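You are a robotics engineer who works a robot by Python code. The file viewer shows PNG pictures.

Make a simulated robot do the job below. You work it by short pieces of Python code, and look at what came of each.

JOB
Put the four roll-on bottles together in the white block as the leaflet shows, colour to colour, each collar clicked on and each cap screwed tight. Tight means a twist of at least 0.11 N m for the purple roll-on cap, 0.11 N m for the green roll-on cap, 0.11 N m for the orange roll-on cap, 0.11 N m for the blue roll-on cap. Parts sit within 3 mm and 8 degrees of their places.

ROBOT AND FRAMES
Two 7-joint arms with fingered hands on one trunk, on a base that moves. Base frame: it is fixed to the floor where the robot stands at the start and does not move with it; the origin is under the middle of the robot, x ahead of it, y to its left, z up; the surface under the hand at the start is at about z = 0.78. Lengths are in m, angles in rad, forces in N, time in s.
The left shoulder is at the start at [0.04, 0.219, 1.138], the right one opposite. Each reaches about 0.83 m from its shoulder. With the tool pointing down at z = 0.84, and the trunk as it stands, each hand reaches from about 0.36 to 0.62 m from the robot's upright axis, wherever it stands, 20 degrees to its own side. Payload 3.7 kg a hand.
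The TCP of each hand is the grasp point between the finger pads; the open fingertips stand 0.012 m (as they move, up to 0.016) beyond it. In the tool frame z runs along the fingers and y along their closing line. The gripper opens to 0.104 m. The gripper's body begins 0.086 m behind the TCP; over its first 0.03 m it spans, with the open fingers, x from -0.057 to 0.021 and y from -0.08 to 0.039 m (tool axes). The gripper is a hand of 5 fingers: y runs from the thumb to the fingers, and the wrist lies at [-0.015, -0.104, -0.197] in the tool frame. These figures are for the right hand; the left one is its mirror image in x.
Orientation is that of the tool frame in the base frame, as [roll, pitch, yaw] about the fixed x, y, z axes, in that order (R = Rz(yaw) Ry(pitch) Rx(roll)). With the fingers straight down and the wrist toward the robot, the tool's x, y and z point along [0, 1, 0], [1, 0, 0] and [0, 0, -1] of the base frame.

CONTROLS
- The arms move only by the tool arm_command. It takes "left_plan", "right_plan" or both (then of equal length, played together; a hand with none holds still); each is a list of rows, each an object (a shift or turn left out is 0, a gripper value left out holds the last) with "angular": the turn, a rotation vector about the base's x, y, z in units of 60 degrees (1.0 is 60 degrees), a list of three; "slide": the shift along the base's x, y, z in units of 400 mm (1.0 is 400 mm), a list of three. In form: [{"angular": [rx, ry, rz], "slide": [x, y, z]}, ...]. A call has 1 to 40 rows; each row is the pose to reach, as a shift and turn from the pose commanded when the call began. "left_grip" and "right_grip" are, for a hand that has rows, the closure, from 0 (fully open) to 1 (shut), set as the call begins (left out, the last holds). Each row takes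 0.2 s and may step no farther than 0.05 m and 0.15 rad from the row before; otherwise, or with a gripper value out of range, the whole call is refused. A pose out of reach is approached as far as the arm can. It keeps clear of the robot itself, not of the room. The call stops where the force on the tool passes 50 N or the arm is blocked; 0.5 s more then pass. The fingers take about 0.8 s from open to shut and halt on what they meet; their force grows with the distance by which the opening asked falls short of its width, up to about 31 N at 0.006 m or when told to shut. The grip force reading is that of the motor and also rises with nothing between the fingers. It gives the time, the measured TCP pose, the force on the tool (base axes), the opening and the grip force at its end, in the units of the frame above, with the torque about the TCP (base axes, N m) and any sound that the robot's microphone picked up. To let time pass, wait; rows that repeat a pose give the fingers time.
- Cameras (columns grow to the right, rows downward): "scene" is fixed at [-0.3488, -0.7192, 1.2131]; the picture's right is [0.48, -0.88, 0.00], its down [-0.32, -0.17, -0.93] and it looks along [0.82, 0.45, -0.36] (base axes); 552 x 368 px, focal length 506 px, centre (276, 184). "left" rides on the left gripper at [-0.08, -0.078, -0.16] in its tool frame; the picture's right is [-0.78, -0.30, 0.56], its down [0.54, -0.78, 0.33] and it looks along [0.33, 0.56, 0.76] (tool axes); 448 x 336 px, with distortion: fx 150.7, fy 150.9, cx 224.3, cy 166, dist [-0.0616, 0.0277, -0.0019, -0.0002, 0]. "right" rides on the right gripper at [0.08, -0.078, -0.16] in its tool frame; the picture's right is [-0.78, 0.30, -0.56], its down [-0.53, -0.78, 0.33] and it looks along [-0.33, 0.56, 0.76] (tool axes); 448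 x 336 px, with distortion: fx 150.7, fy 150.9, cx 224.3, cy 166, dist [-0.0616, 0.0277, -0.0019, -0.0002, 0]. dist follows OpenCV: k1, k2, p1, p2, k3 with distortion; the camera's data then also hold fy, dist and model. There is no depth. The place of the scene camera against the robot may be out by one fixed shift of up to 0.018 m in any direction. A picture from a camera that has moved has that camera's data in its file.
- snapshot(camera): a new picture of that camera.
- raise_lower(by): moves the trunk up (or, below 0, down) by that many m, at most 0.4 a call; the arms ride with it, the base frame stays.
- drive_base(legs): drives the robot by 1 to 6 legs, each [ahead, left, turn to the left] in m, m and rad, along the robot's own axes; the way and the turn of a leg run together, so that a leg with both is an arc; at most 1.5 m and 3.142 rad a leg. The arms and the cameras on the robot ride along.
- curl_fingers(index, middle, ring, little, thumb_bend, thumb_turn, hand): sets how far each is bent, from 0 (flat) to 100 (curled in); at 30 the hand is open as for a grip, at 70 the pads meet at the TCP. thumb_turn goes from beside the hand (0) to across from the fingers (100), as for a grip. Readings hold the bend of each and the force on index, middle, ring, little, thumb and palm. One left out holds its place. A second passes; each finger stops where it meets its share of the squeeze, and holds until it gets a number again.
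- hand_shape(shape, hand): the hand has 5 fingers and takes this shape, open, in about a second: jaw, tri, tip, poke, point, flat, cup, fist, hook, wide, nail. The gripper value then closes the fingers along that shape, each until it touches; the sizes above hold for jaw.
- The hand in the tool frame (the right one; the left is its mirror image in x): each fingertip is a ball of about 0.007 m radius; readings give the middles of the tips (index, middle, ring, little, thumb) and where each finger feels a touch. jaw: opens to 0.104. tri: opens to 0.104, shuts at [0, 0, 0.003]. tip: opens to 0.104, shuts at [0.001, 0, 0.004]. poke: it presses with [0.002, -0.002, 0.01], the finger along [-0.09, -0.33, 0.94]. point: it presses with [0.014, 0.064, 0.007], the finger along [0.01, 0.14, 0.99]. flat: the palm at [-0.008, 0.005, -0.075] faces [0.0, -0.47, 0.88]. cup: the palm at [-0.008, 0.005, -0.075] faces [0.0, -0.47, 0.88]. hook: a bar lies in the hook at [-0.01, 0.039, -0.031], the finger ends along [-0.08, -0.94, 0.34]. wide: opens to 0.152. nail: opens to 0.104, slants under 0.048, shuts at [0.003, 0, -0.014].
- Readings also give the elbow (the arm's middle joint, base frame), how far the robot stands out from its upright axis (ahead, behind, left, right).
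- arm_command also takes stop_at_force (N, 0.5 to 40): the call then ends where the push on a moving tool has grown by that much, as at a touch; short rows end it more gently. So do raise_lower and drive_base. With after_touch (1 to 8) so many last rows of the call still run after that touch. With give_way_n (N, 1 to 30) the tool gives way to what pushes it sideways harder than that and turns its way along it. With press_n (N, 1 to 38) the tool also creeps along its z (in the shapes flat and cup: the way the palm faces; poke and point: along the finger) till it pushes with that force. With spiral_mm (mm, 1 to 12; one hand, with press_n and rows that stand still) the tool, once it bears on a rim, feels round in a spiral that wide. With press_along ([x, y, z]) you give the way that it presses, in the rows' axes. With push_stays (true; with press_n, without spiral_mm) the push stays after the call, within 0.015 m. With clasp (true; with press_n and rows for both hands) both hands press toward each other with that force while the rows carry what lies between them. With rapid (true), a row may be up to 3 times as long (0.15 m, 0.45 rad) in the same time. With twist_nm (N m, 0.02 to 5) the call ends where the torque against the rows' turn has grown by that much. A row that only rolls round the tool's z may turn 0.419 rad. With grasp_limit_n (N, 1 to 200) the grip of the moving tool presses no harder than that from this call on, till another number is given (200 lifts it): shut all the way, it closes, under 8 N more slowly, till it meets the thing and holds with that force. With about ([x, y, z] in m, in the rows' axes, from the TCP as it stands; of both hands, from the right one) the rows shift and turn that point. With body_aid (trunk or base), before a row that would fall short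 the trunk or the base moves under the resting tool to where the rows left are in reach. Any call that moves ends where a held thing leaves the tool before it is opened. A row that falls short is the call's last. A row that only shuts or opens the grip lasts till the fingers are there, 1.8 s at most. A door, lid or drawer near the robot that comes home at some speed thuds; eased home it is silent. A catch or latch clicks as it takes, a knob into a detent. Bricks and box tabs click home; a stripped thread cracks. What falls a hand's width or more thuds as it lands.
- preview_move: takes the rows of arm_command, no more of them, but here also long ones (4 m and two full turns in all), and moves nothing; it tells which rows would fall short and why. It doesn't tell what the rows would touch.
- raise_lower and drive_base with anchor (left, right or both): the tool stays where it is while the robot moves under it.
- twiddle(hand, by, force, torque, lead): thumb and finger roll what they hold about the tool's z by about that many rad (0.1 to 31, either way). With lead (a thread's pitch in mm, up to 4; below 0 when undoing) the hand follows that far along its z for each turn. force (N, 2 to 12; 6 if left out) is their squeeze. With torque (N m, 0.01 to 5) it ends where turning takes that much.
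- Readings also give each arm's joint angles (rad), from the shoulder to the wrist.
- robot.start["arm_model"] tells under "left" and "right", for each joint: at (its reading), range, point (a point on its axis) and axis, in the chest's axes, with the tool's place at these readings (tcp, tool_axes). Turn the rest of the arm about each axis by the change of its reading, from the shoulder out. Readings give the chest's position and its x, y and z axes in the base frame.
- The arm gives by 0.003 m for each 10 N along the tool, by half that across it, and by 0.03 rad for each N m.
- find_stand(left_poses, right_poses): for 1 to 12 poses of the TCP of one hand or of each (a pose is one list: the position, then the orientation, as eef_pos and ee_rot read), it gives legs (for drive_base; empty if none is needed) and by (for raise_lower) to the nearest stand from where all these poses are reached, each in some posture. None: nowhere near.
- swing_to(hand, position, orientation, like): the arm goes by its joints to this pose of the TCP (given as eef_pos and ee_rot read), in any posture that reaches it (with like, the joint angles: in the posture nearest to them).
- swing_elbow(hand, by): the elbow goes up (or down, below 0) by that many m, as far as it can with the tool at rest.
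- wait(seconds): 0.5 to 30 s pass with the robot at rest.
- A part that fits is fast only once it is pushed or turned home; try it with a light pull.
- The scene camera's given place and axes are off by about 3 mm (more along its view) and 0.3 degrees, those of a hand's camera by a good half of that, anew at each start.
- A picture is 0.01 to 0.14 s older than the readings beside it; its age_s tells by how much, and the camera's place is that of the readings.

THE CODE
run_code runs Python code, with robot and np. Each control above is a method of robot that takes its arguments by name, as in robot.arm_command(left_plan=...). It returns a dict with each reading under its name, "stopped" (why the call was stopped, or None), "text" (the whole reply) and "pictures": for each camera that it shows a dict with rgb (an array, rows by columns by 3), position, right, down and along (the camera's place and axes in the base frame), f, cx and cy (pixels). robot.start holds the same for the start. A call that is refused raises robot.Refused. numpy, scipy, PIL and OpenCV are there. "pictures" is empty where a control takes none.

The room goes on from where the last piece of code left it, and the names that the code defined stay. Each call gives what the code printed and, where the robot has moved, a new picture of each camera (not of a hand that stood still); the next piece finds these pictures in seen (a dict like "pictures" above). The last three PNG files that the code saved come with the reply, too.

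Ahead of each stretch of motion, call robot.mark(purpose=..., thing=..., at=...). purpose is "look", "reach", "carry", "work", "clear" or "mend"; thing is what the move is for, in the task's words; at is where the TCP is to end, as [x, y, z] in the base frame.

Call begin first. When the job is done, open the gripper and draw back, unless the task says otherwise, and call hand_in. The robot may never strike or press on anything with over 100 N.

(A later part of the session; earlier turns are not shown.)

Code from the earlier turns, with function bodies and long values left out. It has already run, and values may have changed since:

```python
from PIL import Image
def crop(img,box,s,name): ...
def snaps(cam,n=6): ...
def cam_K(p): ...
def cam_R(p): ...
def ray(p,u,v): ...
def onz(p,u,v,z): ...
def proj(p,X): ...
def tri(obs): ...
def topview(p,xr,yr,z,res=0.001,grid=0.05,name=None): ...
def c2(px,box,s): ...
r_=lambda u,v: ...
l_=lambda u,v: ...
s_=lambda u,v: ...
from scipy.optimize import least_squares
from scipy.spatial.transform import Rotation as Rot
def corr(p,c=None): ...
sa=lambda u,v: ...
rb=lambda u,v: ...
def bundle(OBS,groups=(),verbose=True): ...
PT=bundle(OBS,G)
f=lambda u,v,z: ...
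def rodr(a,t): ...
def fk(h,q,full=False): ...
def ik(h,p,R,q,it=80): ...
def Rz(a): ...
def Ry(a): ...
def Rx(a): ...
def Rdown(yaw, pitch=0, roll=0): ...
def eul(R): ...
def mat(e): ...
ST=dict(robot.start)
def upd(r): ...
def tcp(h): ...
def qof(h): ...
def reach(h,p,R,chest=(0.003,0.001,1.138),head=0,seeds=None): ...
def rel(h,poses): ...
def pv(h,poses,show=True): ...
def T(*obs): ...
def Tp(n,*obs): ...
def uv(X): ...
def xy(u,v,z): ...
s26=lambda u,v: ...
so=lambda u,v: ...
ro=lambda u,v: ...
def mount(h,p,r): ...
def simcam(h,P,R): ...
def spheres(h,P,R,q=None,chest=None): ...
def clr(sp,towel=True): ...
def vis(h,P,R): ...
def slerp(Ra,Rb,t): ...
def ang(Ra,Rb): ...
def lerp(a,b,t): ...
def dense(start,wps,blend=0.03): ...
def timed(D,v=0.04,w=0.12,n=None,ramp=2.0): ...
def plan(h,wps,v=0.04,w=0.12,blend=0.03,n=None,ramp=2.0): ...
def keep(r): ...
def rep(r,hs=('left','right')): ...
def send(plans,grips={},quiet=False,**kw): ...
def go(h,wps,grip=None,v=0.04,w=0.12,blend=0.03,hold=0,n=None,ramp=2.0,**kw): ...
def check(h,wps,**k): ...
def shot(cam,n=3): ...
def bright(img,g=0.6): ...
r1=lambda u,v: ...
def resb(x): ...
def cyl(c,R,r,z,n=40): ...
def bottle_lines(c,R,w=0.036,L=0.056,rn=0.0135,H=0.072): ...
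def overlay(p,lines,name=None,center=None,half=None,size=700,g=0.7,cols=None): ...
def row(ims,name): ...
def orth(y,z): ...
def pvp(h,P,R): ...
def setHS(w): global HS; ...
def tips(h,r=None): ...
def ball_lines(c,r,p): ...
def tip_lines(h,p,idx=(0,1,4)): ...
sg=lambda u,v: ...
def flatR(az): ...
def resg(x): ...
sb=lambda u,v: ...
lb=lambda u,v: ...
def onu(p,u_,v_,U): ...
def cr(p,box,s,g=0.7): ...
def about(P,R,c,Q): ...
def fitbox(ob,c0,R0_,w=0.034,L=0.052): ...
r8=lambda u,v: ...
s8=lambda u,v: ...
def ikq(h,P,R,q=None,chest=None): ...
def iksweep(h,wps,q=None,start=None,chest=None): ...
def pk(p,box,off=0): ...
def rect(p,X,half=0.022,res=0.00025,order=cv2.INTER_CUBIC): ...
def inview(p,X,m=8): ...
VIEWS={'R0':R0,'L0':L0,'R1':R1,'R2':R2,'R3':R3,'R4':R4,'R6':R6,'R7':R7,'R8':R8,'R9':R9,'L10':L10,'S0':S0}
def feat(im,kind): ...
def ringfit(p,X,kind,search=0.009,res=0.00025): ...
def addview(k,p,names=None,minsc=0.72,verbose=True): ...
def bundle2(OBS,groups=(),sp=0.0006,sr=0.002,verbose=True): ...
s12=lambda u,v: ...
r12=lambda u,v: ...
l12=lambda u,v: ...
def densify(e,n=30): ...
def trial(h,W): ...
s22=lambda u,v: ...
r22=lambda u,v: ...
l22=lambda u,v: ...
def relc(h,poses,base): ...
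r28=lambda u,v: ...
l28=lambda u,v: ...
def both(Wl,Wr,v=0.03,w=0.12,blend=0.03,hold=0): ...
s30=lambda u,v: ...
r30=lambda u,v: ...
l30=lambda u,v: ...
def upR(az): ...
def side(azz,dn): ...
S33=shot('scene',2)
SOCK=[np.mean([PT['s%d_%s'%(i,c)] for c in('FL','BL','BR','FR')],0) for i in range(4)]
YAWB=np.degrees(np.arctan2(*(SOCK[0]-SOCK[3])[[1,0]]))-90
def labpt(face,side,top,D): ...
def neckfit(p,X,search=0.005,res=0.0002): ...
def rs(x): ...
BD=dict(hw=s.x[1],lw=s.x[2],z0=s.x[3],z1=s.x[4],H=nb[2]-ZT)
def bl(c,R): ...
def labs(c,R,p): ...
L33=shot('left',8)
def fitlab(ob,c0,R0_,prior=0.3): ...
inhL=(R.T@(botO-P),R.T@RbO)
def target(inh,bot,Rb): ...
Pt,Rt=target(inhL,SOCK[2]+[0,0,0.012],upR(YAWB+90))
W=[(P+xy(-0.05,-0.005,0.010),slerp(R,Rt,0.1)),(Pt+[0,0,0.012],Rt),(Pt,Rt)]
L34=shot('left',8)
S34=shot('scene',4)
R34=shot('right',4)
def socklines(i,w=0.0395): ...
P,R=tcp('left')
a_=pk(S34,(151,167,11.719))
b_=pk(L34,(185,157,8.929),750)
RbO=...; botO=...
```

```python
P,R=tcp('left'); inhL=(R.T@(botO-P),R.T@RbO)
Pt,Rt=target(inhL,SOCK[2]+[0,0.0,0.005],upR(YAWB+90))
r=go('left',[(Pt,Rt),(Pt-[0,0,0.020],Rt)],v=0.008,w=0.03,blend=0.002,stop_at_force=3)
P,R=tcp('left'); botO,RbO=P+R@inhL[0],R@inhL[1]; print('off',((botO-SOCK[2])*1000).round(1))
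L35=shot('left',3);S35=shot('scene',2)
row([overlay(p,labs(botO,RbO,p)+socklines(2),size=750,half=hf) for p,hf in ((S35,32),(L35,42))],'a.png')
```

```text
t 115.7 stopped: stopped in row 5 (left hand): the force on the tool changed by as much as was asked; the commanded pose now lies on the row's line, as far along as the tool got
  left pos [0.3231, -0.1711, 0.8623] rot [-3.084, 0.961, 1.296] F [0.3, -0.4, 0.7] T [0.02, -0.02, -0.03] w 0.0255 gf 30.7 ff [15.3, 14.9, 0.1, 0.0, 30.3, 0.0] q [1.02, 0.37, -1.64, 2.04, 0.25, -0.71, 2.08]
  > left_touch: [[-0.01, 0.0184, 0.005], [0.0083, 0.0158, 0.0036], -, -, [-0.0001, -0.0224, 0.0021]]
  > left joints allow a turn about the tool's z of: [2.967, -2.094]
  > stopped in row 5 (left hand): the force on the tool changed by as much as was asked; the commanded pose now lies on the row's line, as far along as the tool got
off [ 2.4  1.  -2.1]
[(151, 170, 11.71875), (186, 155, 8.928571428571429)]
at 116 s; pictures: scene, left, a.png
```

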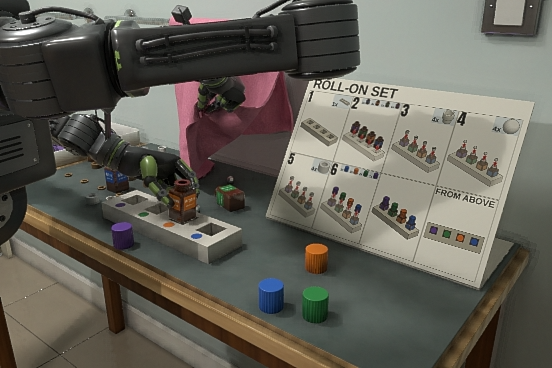

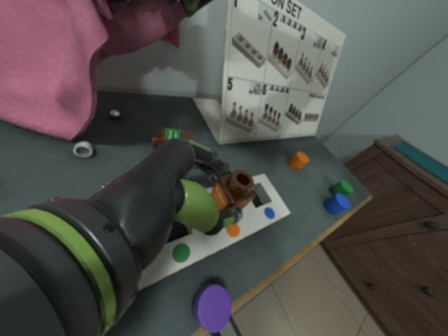

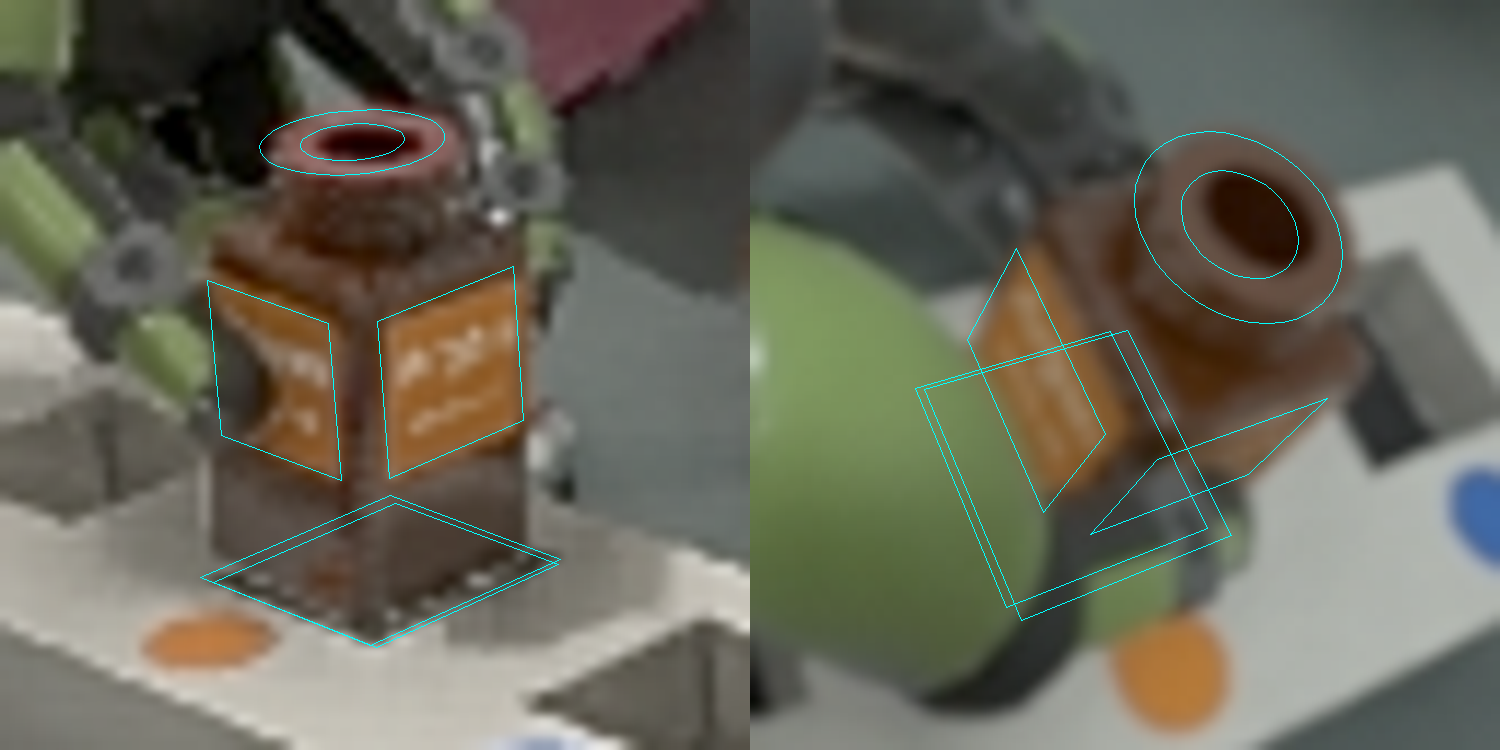

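```python
r=robot.snapshot(camera='left'); print(list(r.keys())); print(r['text'][:400])
r=robot.wait(seconds=0.5); upd(r); rep(r,['left'])
p=robot.snapshot(camera='left')['pictures']['left']; print(mount('left',p,ST)[0].round(4),mount('left',p,ST)[1].round(3))
p=robot.snapshot(camera='right')['pictures']['right']; print(mount('right',p,ST)[0].round(4),mount('right',p,ST)[1].round(3))
def tocam(p,c,R): q=corr(p); M=cam_R(q); return M@(c-q['position']),M@R
def fromcam(p,ic): q=corr(p); M=cam_R(q); return q['position']+M.T@ic[0],M.T@ic[1]
P34=fitlab([('neck',a_(362,105)),('neck',b_(1258,207)),
((1,-1,1),a_(212,232)),((1,1,1),a_(338,275)),((1,1,0),a_(345,432)),((1,-1,0),a_(222,390)),
((2,-1,1),a_(388,268)),((2,1,1),a_(528,228)),((2,1,0),a_(532,392)),((2,-1,0),a_(392,440)),
((0,-1,1),b_(1035,225)),((0,1,1),b_(1140,415)),((0,1,0),b_(1065,490)),((0,-1,0),b_(975,315)),((1,1,1),b_(1345,385)),((1,1,0),b_(1270,462))],botO,RbO)
ic=tocam(L34,*P34)
L35=shot('left',6); S35=shot('scene',3)
addview('L35',L35,['dot1','dot3'])
botO,RbO=fromcam(L35,ic); print('off',((botO-SOCK[2])*1000).round(1),RbO[:,2].round(3),np.degrees(np.arctan2(RbO[1,0],RbO[0,0])))
row([overlay(p,labs(botO,RbO,p)+socklines(2),size=750,half=hf) for p,hf in ((S35,32),(L35,42))],'a.png')
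```

```text
['stopped', 'text', 'taken', 'pictures']
taken
t 116.2 stopped: None
  left pos [0.3225, -0.1717, 0.8624] rot [-3.08, 0.958, 1.297] F [0.0, -0.43, 1.61] T [-0.01, -0.04, -0.01] w 0.0255 gf 31.7 ff [15.6, 14.9, 0.1, 0.0, 30.1, 0.0] q [1.02, 0.37, -1.64, 2.05, 0.25, -0.71, 2.08]
  > left_touch: [[-0.0104, 0.0181, 0.0053], [0.008, 0.016, 0.004], -, -, [0.0006, -0.0219, 0.0016]]
[-0.0814 -0.0775 -0.1583] [[-0.777 -0.295  0.557]
 [ 0.534 -0.778  0.332]
 [ 0.335  0.555  0.761]]
[ 0.0813 -0.0773 -0.1601] [[-0.777  0.296 -0.556]
 [-0.534 -0.778  0.332]
 [-0.334  0.555  0.762]]
res [ 0.1 -0.8  0.5 -0.7  0.2  0.6 -0.4  0.2 -0.1  0.7  0.3  0.7 -0.5  0.7
 -0.5  0.2 -0.1 -0.3 -0.  -0.2  0.1  0.5 -1.7  0.  -0.4  0.4  1.1  0.7
  0.1 -0.6 -0.5 -0.7]
bottom [ 0.3182 -0.1792  0.8374] axis [0.038 0.016 0.999] az 79.0
L35 dot1 [-1.5 -1.5] 0.85  | L35 dot3 [-1.  -0.8] 0.95  | 
off [-0.  -1.  -1.1] [ 0.002 -0.002  1.   ] 80.24399515432384
[(151, 170, 11.71875), (186, 154, 8.928571428571429)]
at 116 s; pictures: scene, a.png
```

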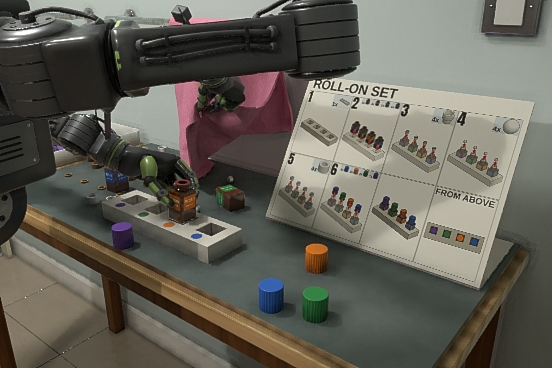

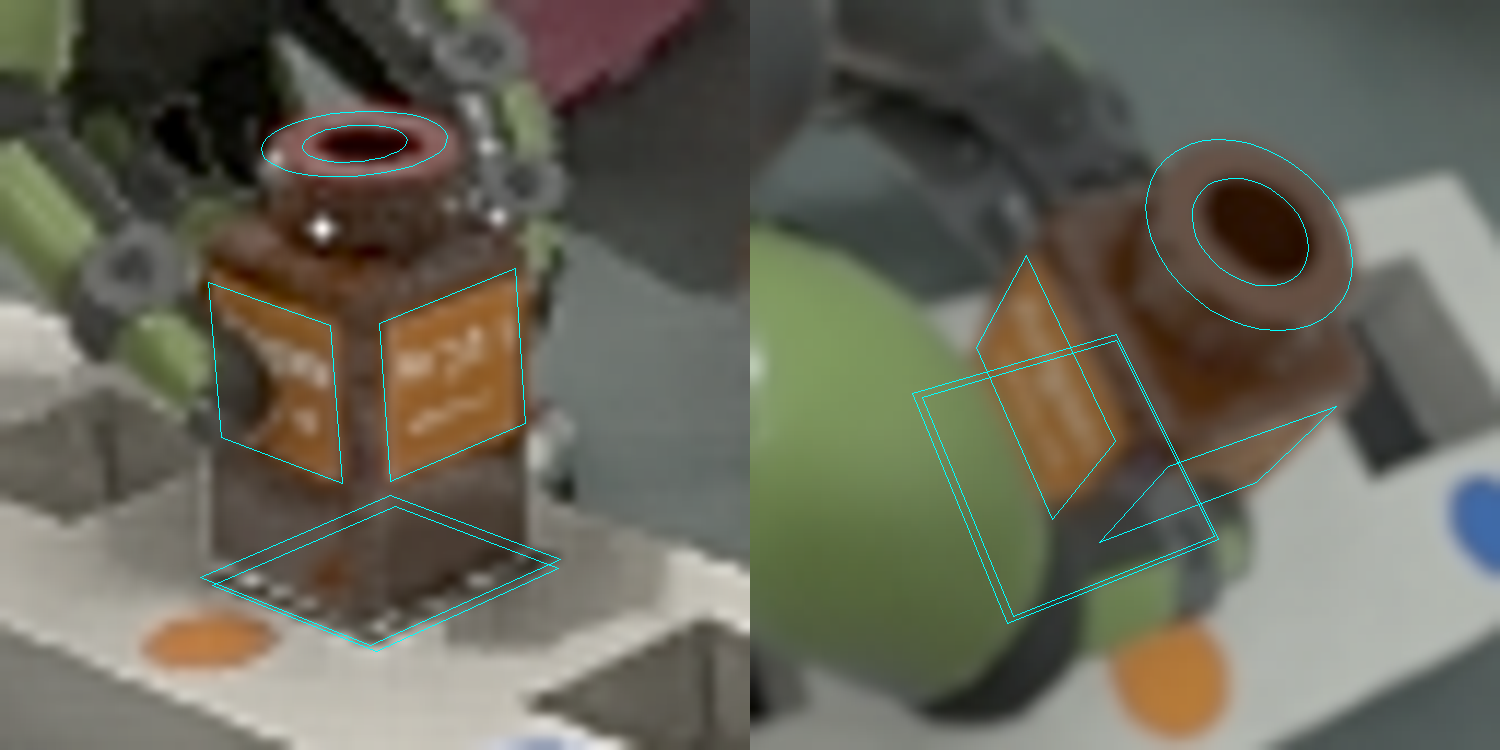

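```python
import time
pS=shot('scene',3); pL=shot('left',4); pR=shot('right',3)
Image.fromarray(bright(pS['rgb'],0.8)).resize((1104,736),Image.BICUBIC).save('s.png')
Image.fromarray(bright(pL['rgb'],0.8)).resize((1120,840),Image.BICUBIC).save('l.png')
Image.fromarray(bright(pR['rgb'],0.8)).resize((1120,840),Image.BICUBIC).save('r.png')
print(tcp('left'),tcp('right'))
print(fromcam(pL,ic))
print({k:(np.round(v,4).tolist()) for k,v in PT.items()})
print(ST.keys())
```

```text
(array([ 0.3225, -0.1717,  0.8624]), array([[ 0.15551578,  0.94731074, -0.28003072],
       [ 0.55373339, -0.31835356, -0.76943508],
       [-0.81804289, -0.03540307, -0.57406659]])) (array([ 0.4941, -0.1134,  0.9986]), array([[ 0.23862247,  0.94152438,  0.23788895],
       [ 0.66442267, -0.33694298,  0.66709216],
       [ 0.70823854, -0.00112437, -0.70597231]]))
(array([ 0.31862276, -0.17711938,  0.82520058]), array([[ 0.16945258, -0.98553658,  0.0018654 ],
       [ 0.98553704,  0.16944898, -0.00194443],
       [ 0.00160021,  0.0021679 ,  0.99999637]]))
{'ballA': [0.6424, 0.3, 0.8018], 'col1': [0.6656, 0.2404, 0.8074], 'hou1': [0.682, 0.1872, 0.8125], 'hou2': [0.7469, 0.1484, 0.7907], 'col2': [0.5706, 0.2366, 0.8075], 'ballB': [0.5589, 0.1546, 0.8018], 'ring1': [0.5162, 0.2619, 0.8042], 'ring2': [0.5042, 0.1932, 0.8042], 'ring3': [0.4924, 0.1244, 0.8042], 'ring4': [0.4803, 0.0557, 0.8043], 'sring2': [0.4256, 0.2067, 0.7963], 'sring3': [0.4136, 0.1381, 0.7963], 'bk_FL': [0.3018, 0.0154, 0.8263], 'bk_BL': [0.3856, 0.0012, 0.8263], 'bk_BR': [0.3336, -0.2946, 0.8265], 'bk_FR': [0.2499, -0.2802, 0.8263], 'dot0': [0.3088, -0.0284, 0.8264], 'dot1': [0.2965, -0.0993, 0.8265], 'dot2': [0.2843, -0.1702, 0.8265], 'dot3': [0.272, -0.2411, 0.8265], 's0_FL': [0.3274, -0.0116, 0.8264], 's0_BL': [0.3661, -0.0184, 0.8263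], 's0_BR': [0.3593, -0.0559, 0.8263], 's0_FR': [0.3203, -0.05, 0.8264], 's1_FL': [0.3157, -0.0825, 0.8263], 's1_BL': [0.3538, -0.0894, 0.8263], 's1_BR': [0.3469, -0.1273, 0.8264], 's1_FR': [0.3082, -0.1209, 0.8264], 's2_FL': [0.3027, -0.1537, 0.8264], 's2_BL': [0.3414, -0.1601, 0.8263], 's2_BR': [0.3342, -0.1983, 0.8263], 's2_FR': [0.2963, -0.1924, 0.8264], 's3_FL': [0.2909, -0.2243, 0.8264], 's3_BL': [0.3291, -0.2311, 0.8263], 's3_BR': [0.3224, -0.2699, 0.8264], 's3_FR': [0.2842, -0.2627, 0.8264], 'ballD': [0.4145, -0.1302, 0.8018], 'hou4': [0.3512, 0.0411, 0.8124], 'hou3': [0.5253, -0.0358, 0.8124], 'capO': [0.3239, -0.4421, 0.8289], 'col3': [0.3485, 0.0955, 0.8075], 'ballC': [0.5875, -0.1002, 0.8007]}
dict_keys(['stopped', 'text', 'time_s', 'left_eef_pos', 'left_ee_rot', 'left_force', 'left_torque', 'left_width', 'left_gripper_force', 'left_shape', 'left_bend', 'left_finger forces', 'left_fingertips', 'left_joint angles', 'left_elbow', 'right_eef_pos', 'right_ee_rot', 'right_force', 'right_torque', 'right_width', 'right_gripper_force', 'right_shape', 'right_bend', 'right_finger forces', 'right_fingertips', 'right_joint angles', 'right_elbow', 'trunk travel left (down, up)', 'robot x, y, heading', 'stands out', 'chest position', 'chest axes', 'pictures', 'arm_model', "right joints allow a turn about the tool's z of", 'left_mean force', 'right_mean force', 'right_touch', 'stopped in row 6 (right hand)', "left joints allow a turn about the tool's z of", 'left_touch', 'stopped in row 8 (right hand)', 'stopped in row 7 (right hand)', 'stopped in row 5 (right hand)', 'stopped in row 5 (left hand)'])
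at 116 s; pictures: s.png, l.png, r.png
```

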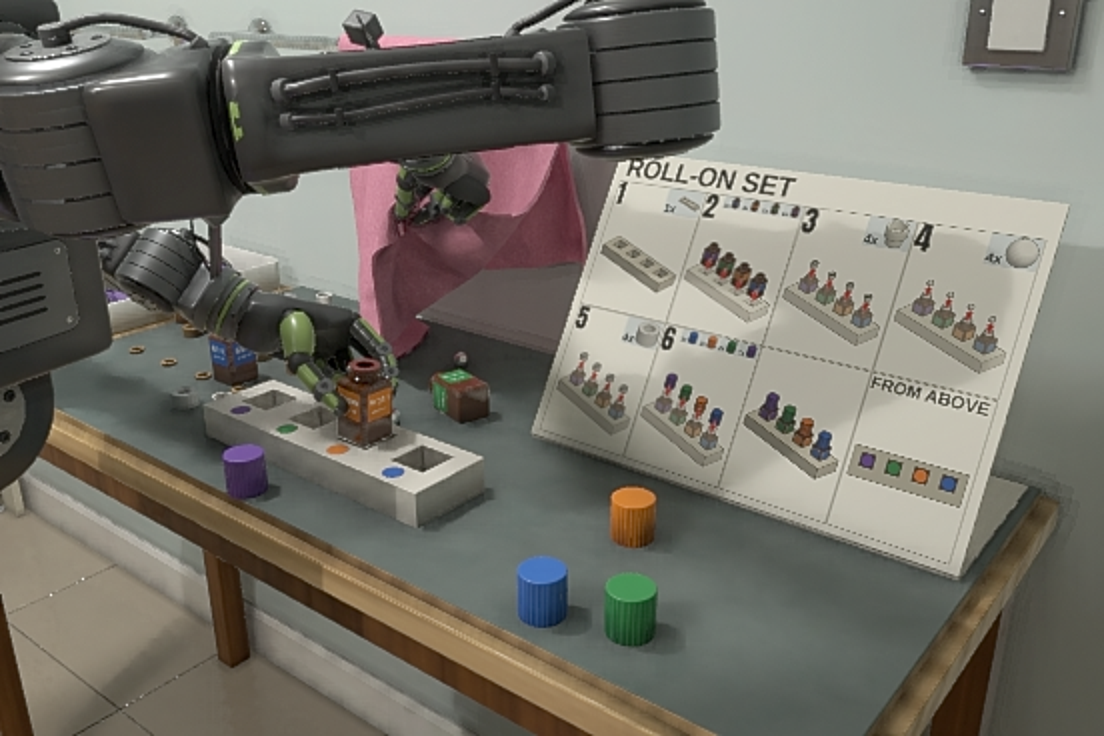

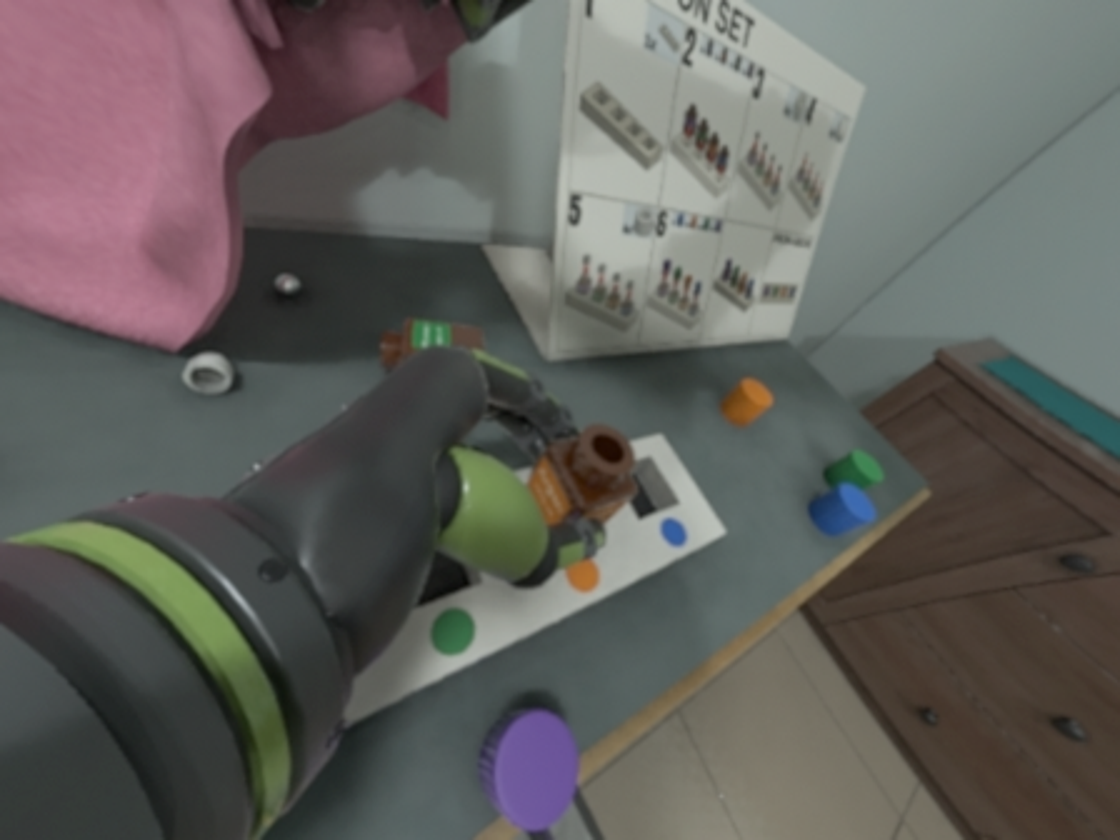

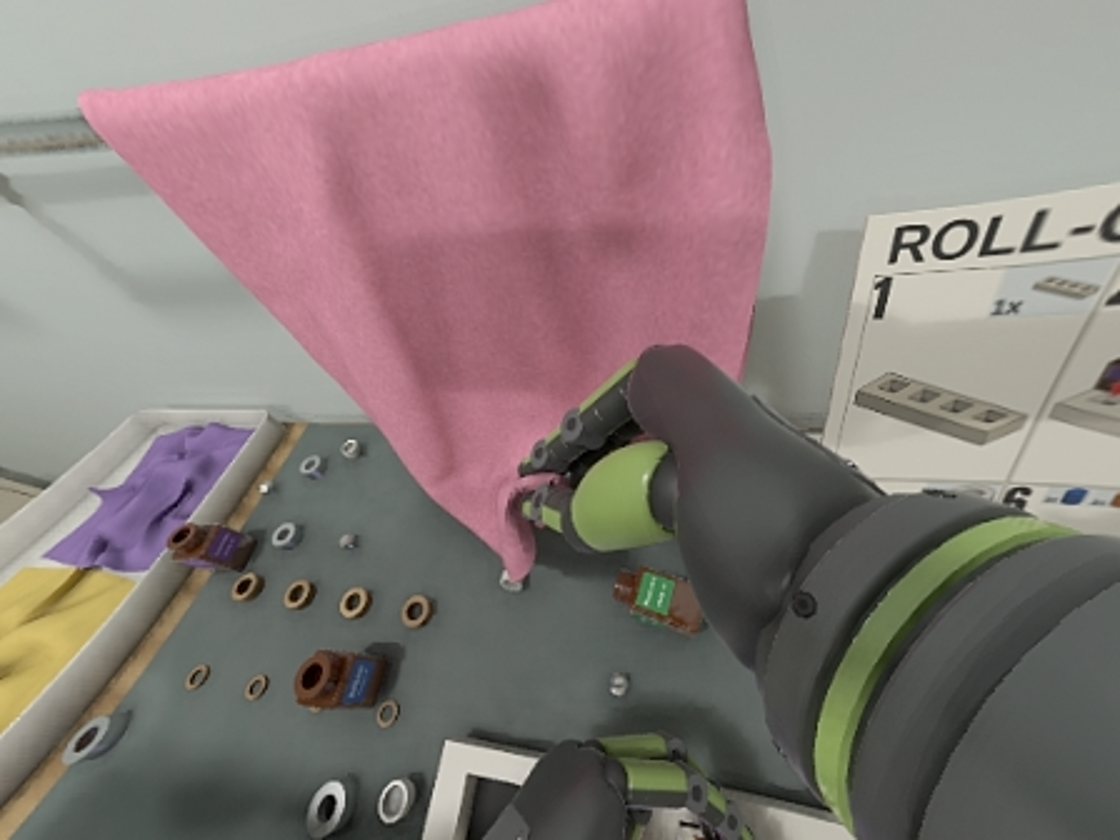

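```python
pS=shot('scene',8)
c,Rb=fromcam(pL,ic)
L=socklines(2)+socklines(3)+socklines(1)
a=overlay(pS,L,center=SOCK[2]+[0,0,0.01],half=36,size=760,g=0.8)
b=overlay(pS,[],center=SOCK[2]+[0,0,0.01],half=24,size=760,g=0.7)
row([a,b],'s.png')
a=overlay(pL,L+bottle_lines(c,Rb,w=0.0375),center=SOCK[2]+[0,0,0.02],half=50,size=760,g=0.8)
b=overlay(pL,[],center=SOCK[2]+[0,0,0.02],half=40,size=760,g=0.7)
row([a,b],'l.png')
print(ST['left_force'],ST['left_finger forces'],ST['left_width'],ST['left_fingertips'])
```

```text
[(147, 177, 10.555555555555555), (159, 189, 15.833333333333334)]
[(175, 150, 7.6), (185, 160, 9.5)]
[1.2, -0.6, 0.7] [15.6, 14.9, 0.1, 0.0, 30.1, 0.0] 0.0255 [[-0.0091, 0.022, 0.0045], [0.0079, 0.0199, 0.005], [0.0247, -0.0033, -0.0649], [0.0378, -0.006, -0.0696], [-0.0005, -0.0264, 0.0025]]
at 116 s; pictures: s.png, l.png
```

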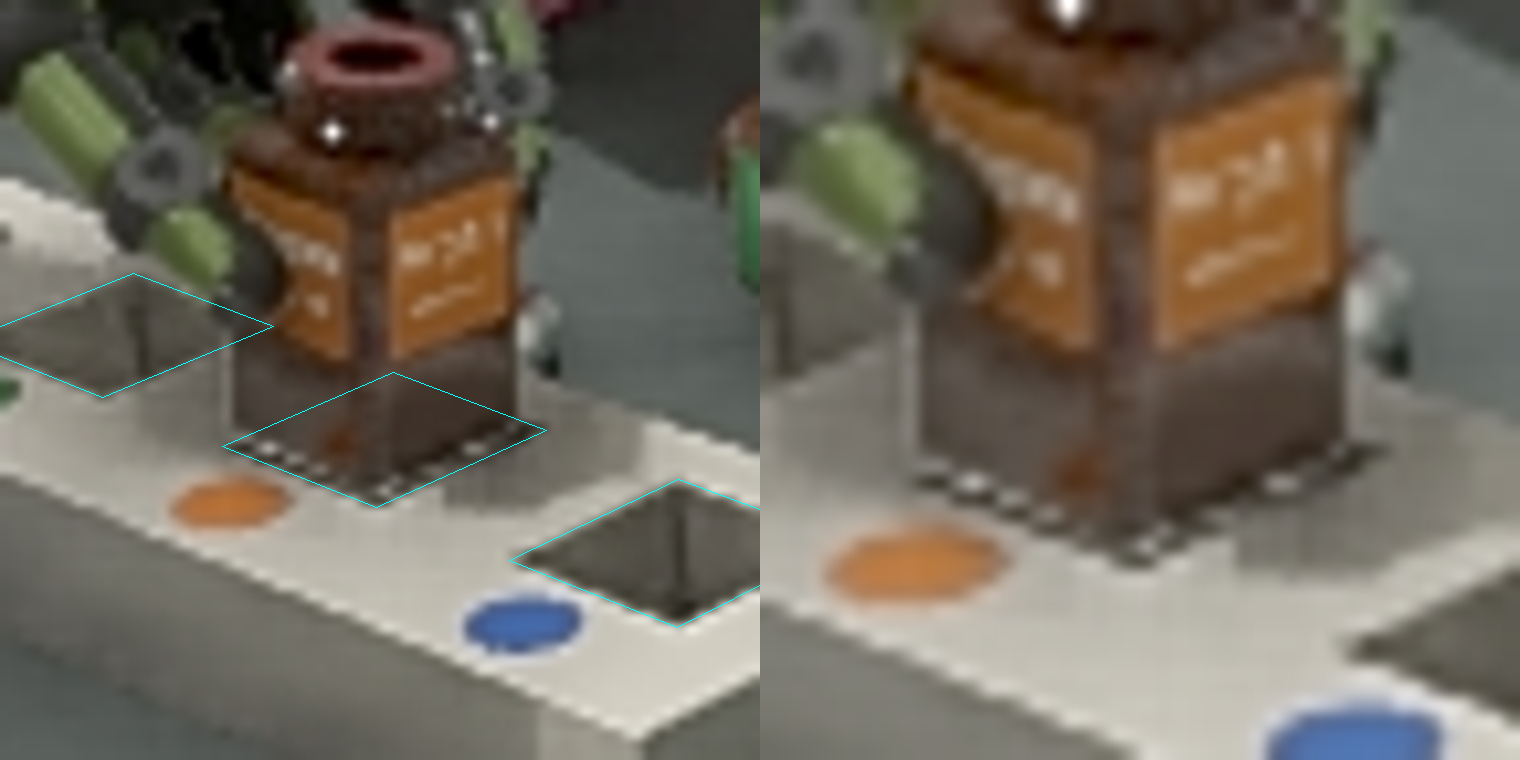

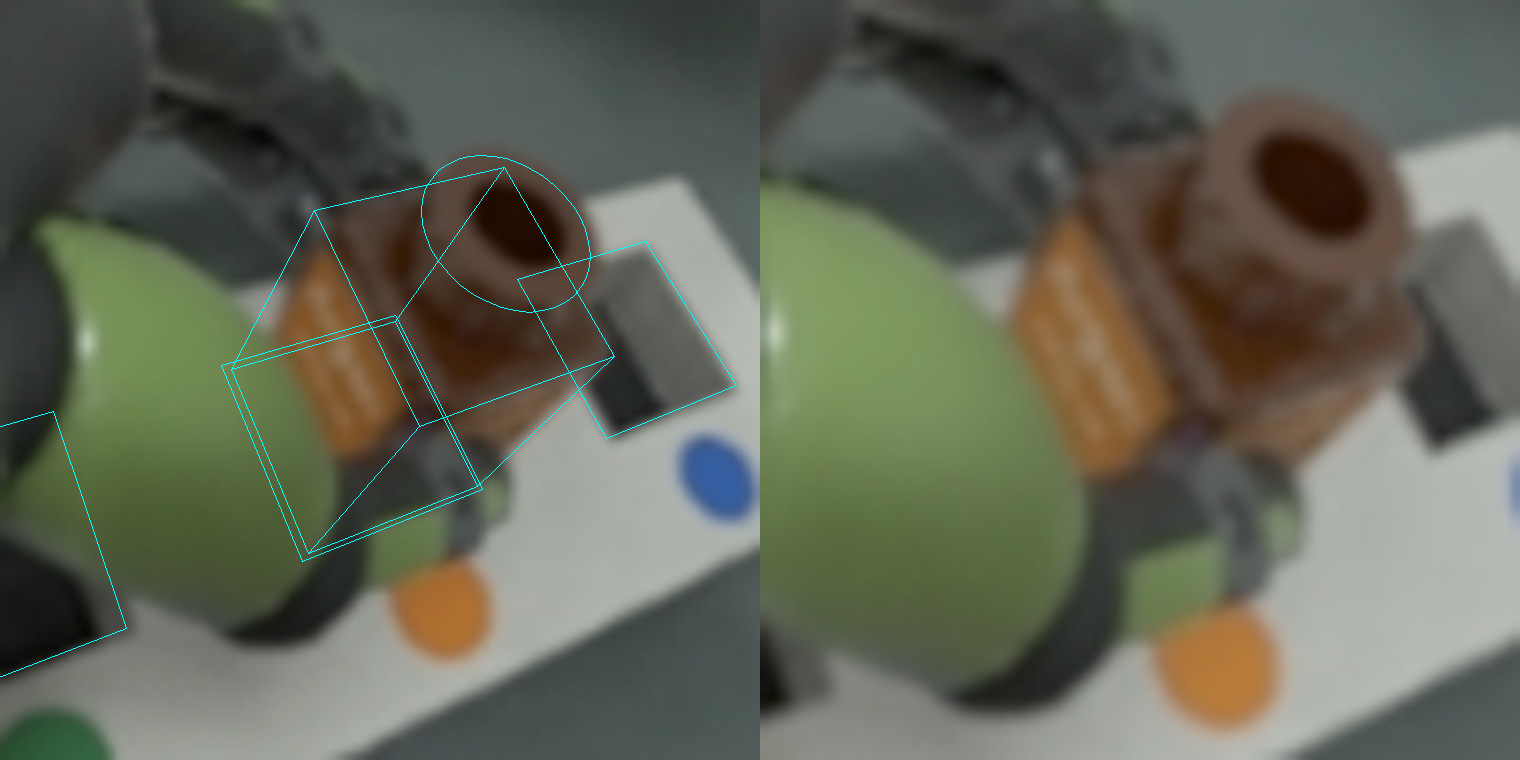

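```python
S=pk(pS,(159,189,15.8333),760); S1=pk(pS,(147,177,10.5556)); Lk=pk(pL,(185,160,9.5),760)
R0b=upR(YAWB)  # x = +u (back), y=+v
ob=[((2,1,0),S(1097,352)),((2,1,1),S(1098,130)),((2,-1,1),S(918,66)),((3,-1,0),S(1157,352)),((3,-1,1),S(1157,126)),((3,1,1),S(1338,70)),((3,1,0),S(1335,280)),('neck',S1(373,55)),('neck',Lk(1311,185)),((1,1,1),Lk(1178,410)),((1,-1,1),Lk(1074,212)),((1,-1,0),Lk(1012,312)),((1,1,0),Lk(1098,482))]
c,R=fitlab(ob,SOCK[2],R0b)
print('offset uv',(Rz(-YAWB)@(c-SOCK[2])).round(4))
a=overlay(pS,labs(c,R,pS)+socklines(2),center=SOCK[2]+[0,0,0.03],half=30,size=760,g=0.8)
b=overlay(pL,labs(c,R,pL)+socklines(3)+[cyl(PT['dot%d'%i],np.eye(3),0.01,0) for i in (1,2,3)],center=SOCK[2]+[0,0,0.02],half=50,size=760,g=0.8)
row([a,b],'s.png')
for i in (1,2,3):
    X=np.array(PT['dot%d'%i]); print(i,[ (np.round((ringfit(p,X,'dot')[0]-X)*1000,1),round(ringfit(p,X,'dot')[1],2)) for p in (pS,pL)])
```

```text
res [-0.  -0.  -0.6  0.6  0.2  0.5  0.3 -0.1 -0.1  0.8 -0.1 -0.1  0.4 -0.2
 -0.4  0.   0.4 -1.  -0.7 -0.4 -0.3 -0.   0.1  0.3  0.1  1.5]
bottom [ 0.3178 -0.1761  0.8256] axis [ 0.016 -0.039  0.999] az -9.0
offset uv [-0.0008 -0.0002 -0.0008]
[(152, 173, 12.666666666666666), (175, 150, 7.6)]
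1 [(array([0.2, 0.3, 0. ]), 0.88), (array([-1.5, -1.5,  0. ]), 0.85)]
2 [(array([0.5, 0.3, 0. ]), 0.91), (array([-2. , -1.3,  0. ]), 0.73)]
3 [(array([0.5, 0.3, 0. ]), 0.96), (array([-1. , -0.8,  0. ]), 0.95)]
at 116 s; pictures: s.png
```

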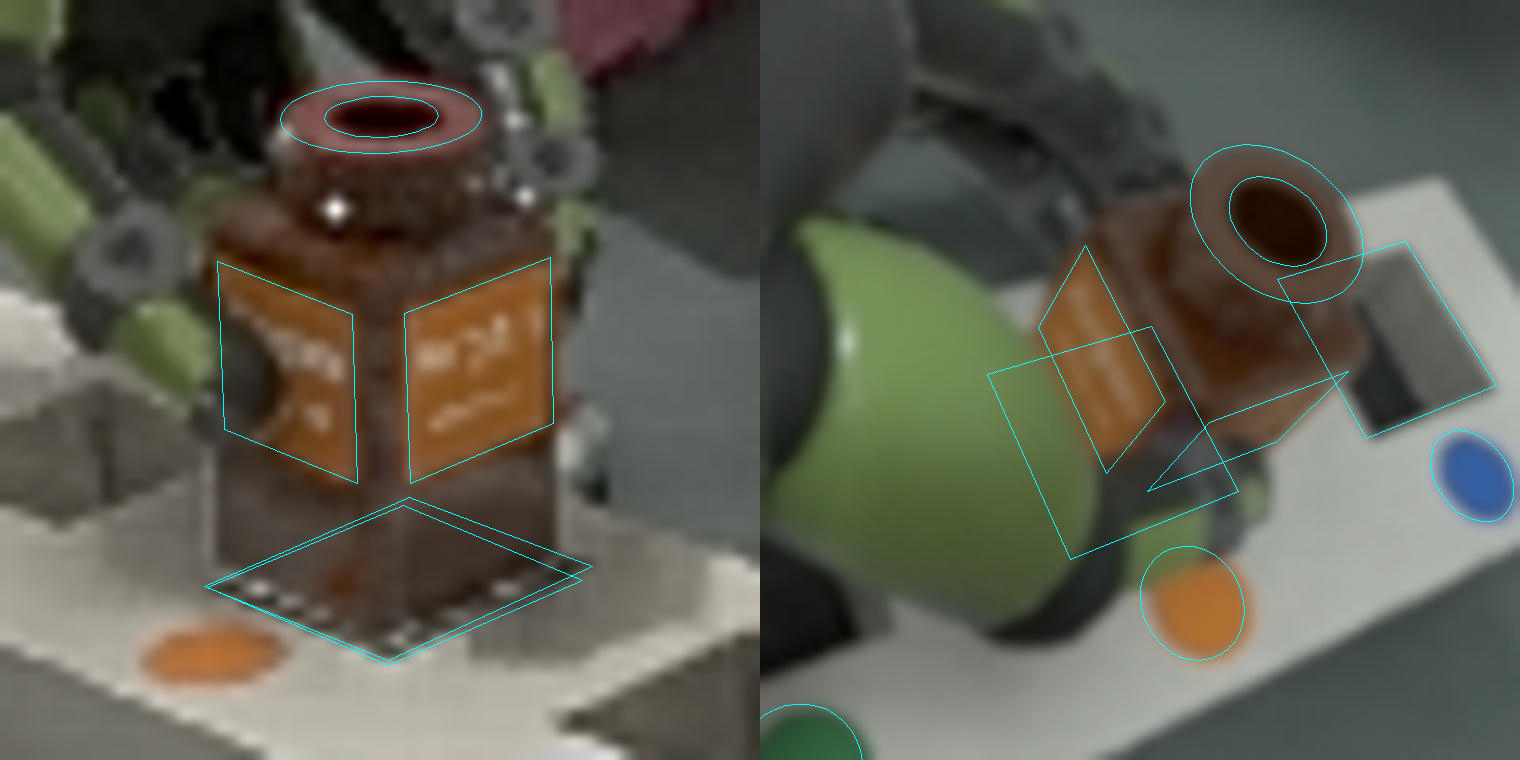

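```python
r=robot.wait(seconds=0.5); upd(r); print(r['text'])
```

```text
time_s: 116.7
left_eef_pos: [0.3225, -0.1717, 0.8624]
left_ee_rot: [-3.08, 0.958, 1.297]
left_force: [0.3, -0.9, 0.2]
left_mean force: [0.3, -0.68, 0.78]
left_torque: [0.0, -0.04, -0.03]
left_width: 0.0255
left_gripper_force: 31.2
left_shape: tri
left_bend: [58.0, 60.0, 100.0, 100.0, 55.0, 100.0]
left_finger forces: [15.4, 14.9, 0.0, 0.0, 30.1, 0.0]
left_fingertips: [[-0.0091, 0.022, 0.0045], [0.0079, 0.0199, 0.005], [0.0247, -0.0033, -0.0649], [0.0378, -0.006, -0.0696], [-0.0005, -0.0264, 0.0025]]
left_touch: [[-0.0096, 0.0179, 0.0052], [0.0078, 0.0158, 0.004], -, -, [-0.0001, -0.0217, 0.002]]
left_joint angles: [1.021, 0.374, -1.641, 2.046, 0.246, -0.709, 2.082]
left_elbow: [0.2982, 0.3151, 0.9797]
right_eef_pos: [0.4941, -0.1134, 0.9986]
right_ee_rot: [-3.14, -0.787, 1.226]
right_force: [-0.3, -0.2, 0.1]
right_mean force: [0.36, -0.07, -0.1]
right_torque: [0.02, -0.03, -0.01]
right_width: 0.0
right_gripper_force: 31.0
right_shape: tri
right_bend: [69.0, 72.0, 100.0, 100.0, 70.0, 100.0]
right_finger forces: [0.0, 0.0, 0.0, 0.0, 0.0, 0.0]
right_fingertips: [[0.0103, 0.0013, 0.004], [-0.009, 0.0001, 0.0034], [-0.0255, -0.0041, -0.0657], [-0.0366, -0.0046, -0.0706], [0.0011, -0.0116, 0.0038]]
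right_joint angles: [1.763, 1.028, -1.827, 2.238, -2.431, 0.857, -0.929]
right_elbow: [0.2163, -0.4821, 1.1677]
trunk travel left (down, up): [-0.376, 0.096]
robot x, y, heading: [-0.0031, -0.0017, 0.006]
stands out: [0.526, 0.359, 0.373, 0.549]
chest position: [0.0019, -0.002, 1.1374]
chest axes: [[1.0, 0.0, -0.0016], [0.0, 1.0, 0.0012], [0.0016, -0.0012, 1.0]]
at 117 s; pictures: scene
```

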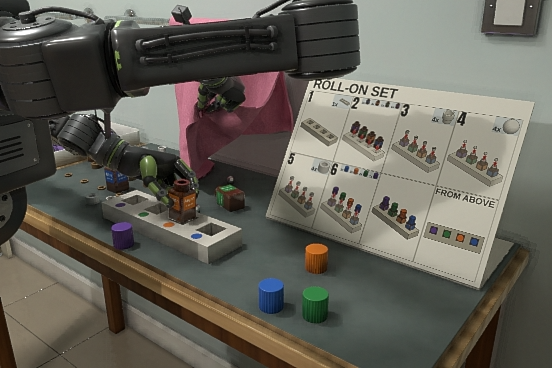

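```python
P,R=tcp('left')
Q=Rot.from_rotvec(np.cross([0.016,-0.042,1],[0,0,1])).as_matrix()
P1,R1=about(P,R,c,Q)
d=Rz(YAWB)@np.array([0.0002,-0.0007,0])
robot.mark(purpose='carry',thing='orange roll-on bottle',at=(P1+d+[0,0,-0.012]).tolist())
ps=[(P+[0,0,0.002],R),(P1+d+[0,0,0.002],R1),(P1+d+[0,0,0.001],R1),(P1+d+[0,0,-0.002],R1),(P1+d+[0,0,-0.005],R1),(P1+d+[0,0,-0.009],R1),(P1+d+[0,0,-0.012],R1)]
r=send({'left':ps},stop_at_force=5)
pS=shot('scene',4); pL=shot('left',3)
a=overlay(pS,socklines(2),center=SOCK[2]+[0,0,0.03],half=30,size=760,g=0.8)
b=overlay(pL,socklines(3),center=SOCK[2]+[0,0,0.02],half=50,size=760,g=0.8)
row([a,b],'s.png')
```

```text
t 118.3 stopped: stopped in row 5 (left hand): the force on the tool changed by as much as was asked; the commanded pose now lies on the row's line, as far along as the tool got
  left pos [0.3198, -0.1713, 0.863] rot [-3.13, 0.998, 1.256] F [1.0, 0.2, 1.2] T [0.01, -0.04, -0.02] w 0.0257 gf 31.1 ff [15.9, 14.8, 0.0, 0.1, 30.4, 0.0] q [0.97, 0.39, -1.62, 2.05, 0.18, -0.67, 2.08]
  > left_touch: [[-0.0098, 0.0179, 0.0048], [0.0075, 0.0151, 0.0039], -, -, [-0.0011, -0.022, 0.0024]]
  > left joints allow a turn about the tool's z of: [3.142, -2.094]
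  > stopped in row 5 (left hand): the force on the tool changed by as much as was asked; the commanded pose now lies on the row's line, as far along as the tool got
[(152, 173, 12.666666666666666), (176, 149, 7.6)]
at 118 s; pictures: scene, s.png
```

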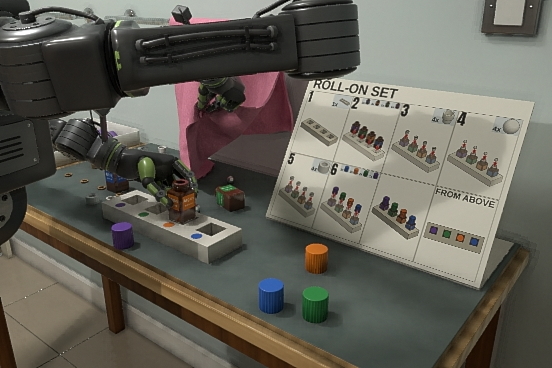

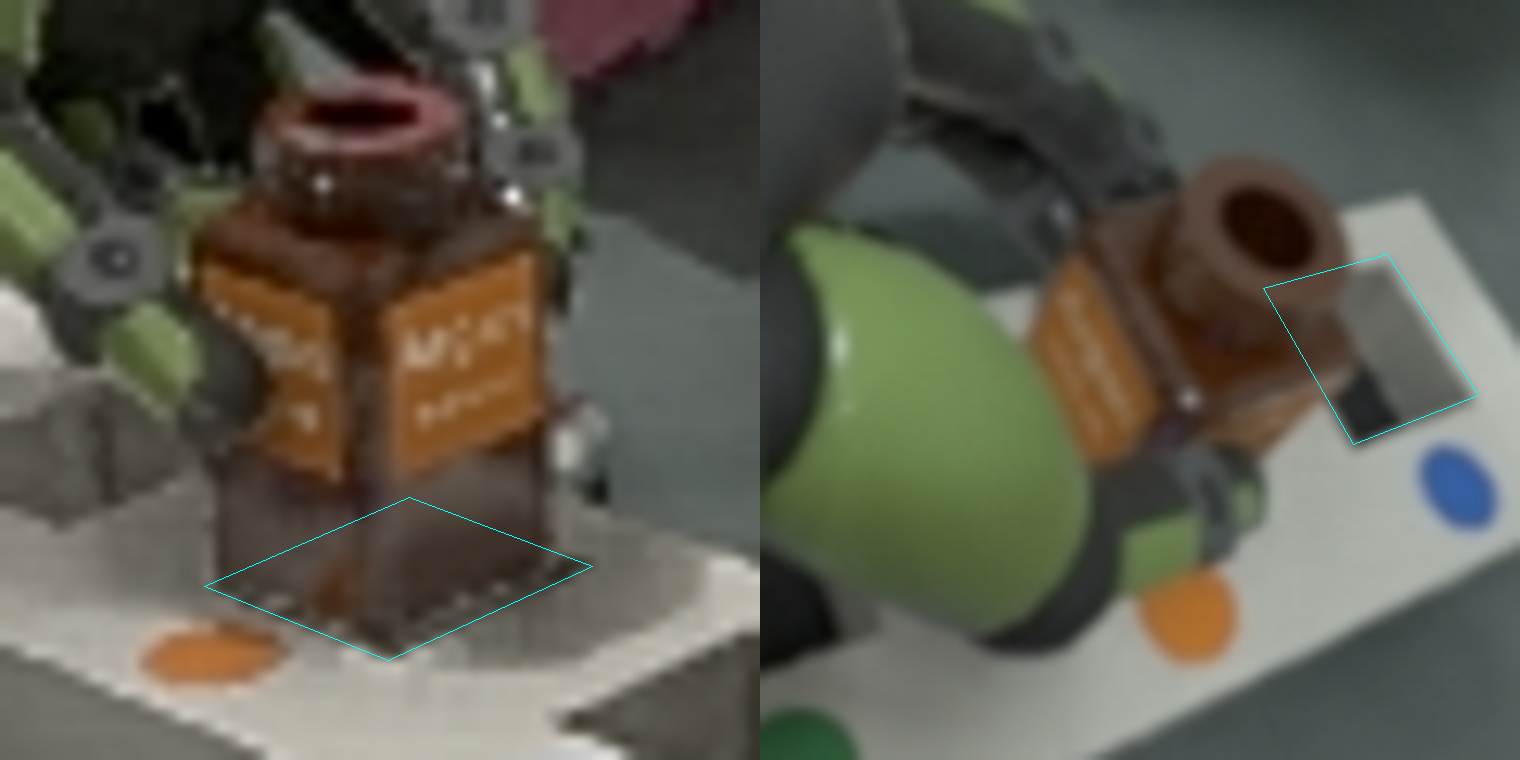

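```python
def dotfix(p,idx=(0,1,2,3),thr=0.8):
    ds=[]
    for i in idx:
        X=np.array(PT['dot%d'%i]); q=proj(corr(p),X)[0]
        if not(5<q[0]<p['rgb'].shape[1]-5 and 5<q[1]<p['rgb'].shape[0]-5): continue
        Y,s=ringfit(p,X,'dot',search=0.005)
        if s>thr: ds.append(Y-X)
    d=np.mean(ds,0) if ds else np.zeros(3); q=dict(corr(p)); q['position']=q['position']-d; print('dotfix',p['cam'],len(ds),(d*1000).round(1)); return q
pS=shot('scene',8); pL=shot('left',5)
pSf=dotfix(pS); pLf=dotfix(pL)
S=pk(pSf,(152,173,12.6667)); Lk=pk(pLf,(176,149,7.6),760)
nS,sS=neckfit(pSf,np.array([0.318,-0.176,0.8993])); nL,sL=neckfit(pLf,np.array([0.318,-0.176,0.8993])); print(nS,sS,nL,sL)
ob=[((2,1,0),S(341,482)),((2,1,1),S(335,310)),((2,-1,1),S(200,260)),((3,-1,0),S(392,482)),((3,-1,1),S(386,308)),((3,1,1),S(536,252)),((3,1,0),S(541,420)),('neck',S(364,113)),('neck',(pLf,*proj(pLf,nL)[0])),((1,1,1),Lk(1163,408)),((1,-1,1),Lk(1080,252)),((1,-1,0),Lk(1030,338)),((1,1,0),Lk(1100,474))]
c,R_=fitlab(ob,SOCK[2],R0b)
print('offset uv',(Rz(-YAWB)@(c-SOCK[2])).round(4))
a=overlay(pSf,labs(c,R_,pSf)+socklines(2),center=SOCK[2]+[0,0,0.03],half=30,size=760,g=0.8)
b=overlay(pLf,labs(c,R_,pLf)+socklines(3)+[cyl(PT['dot%d'%i],np.eye(3),0.01,0) for i in (1,2,3)],center=SOCK[2]+[0,0,0.02],half=50,size=760,g=0.8)
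row([a,b],'s.png')
```

```text
dotfix scene 4 [0.4 0.3 0. ]
dotfix left 2 [-1.3  0.4  0. ]
[ 0.3158 -0.1782  0.8993] 0.8500518202781677 [ 0.3178 -0.1742  0.8993] 0.9764774441719055
res [ 0.2 -0.  -0.1  0.   0.1  0.2  0.3 -0.2 -0.   0.  -0.2  0.1  0.1  0.1
 -0.4  0.3  0.5 -0.7 -0.8 -0.2 -0.3  0.1  0.1 -0.  -0.1  1.1]
bottom [ 0.317  -0.1754  0.8252] axis [ 0.019 -0.006  1.   ] az -9.7
offset uv [-0.0017  0.0004 -0.0011]
[(152, 173, 12.666666666666666), (176, 150, 7.6)]
at 118 s; pictures: s.png
```

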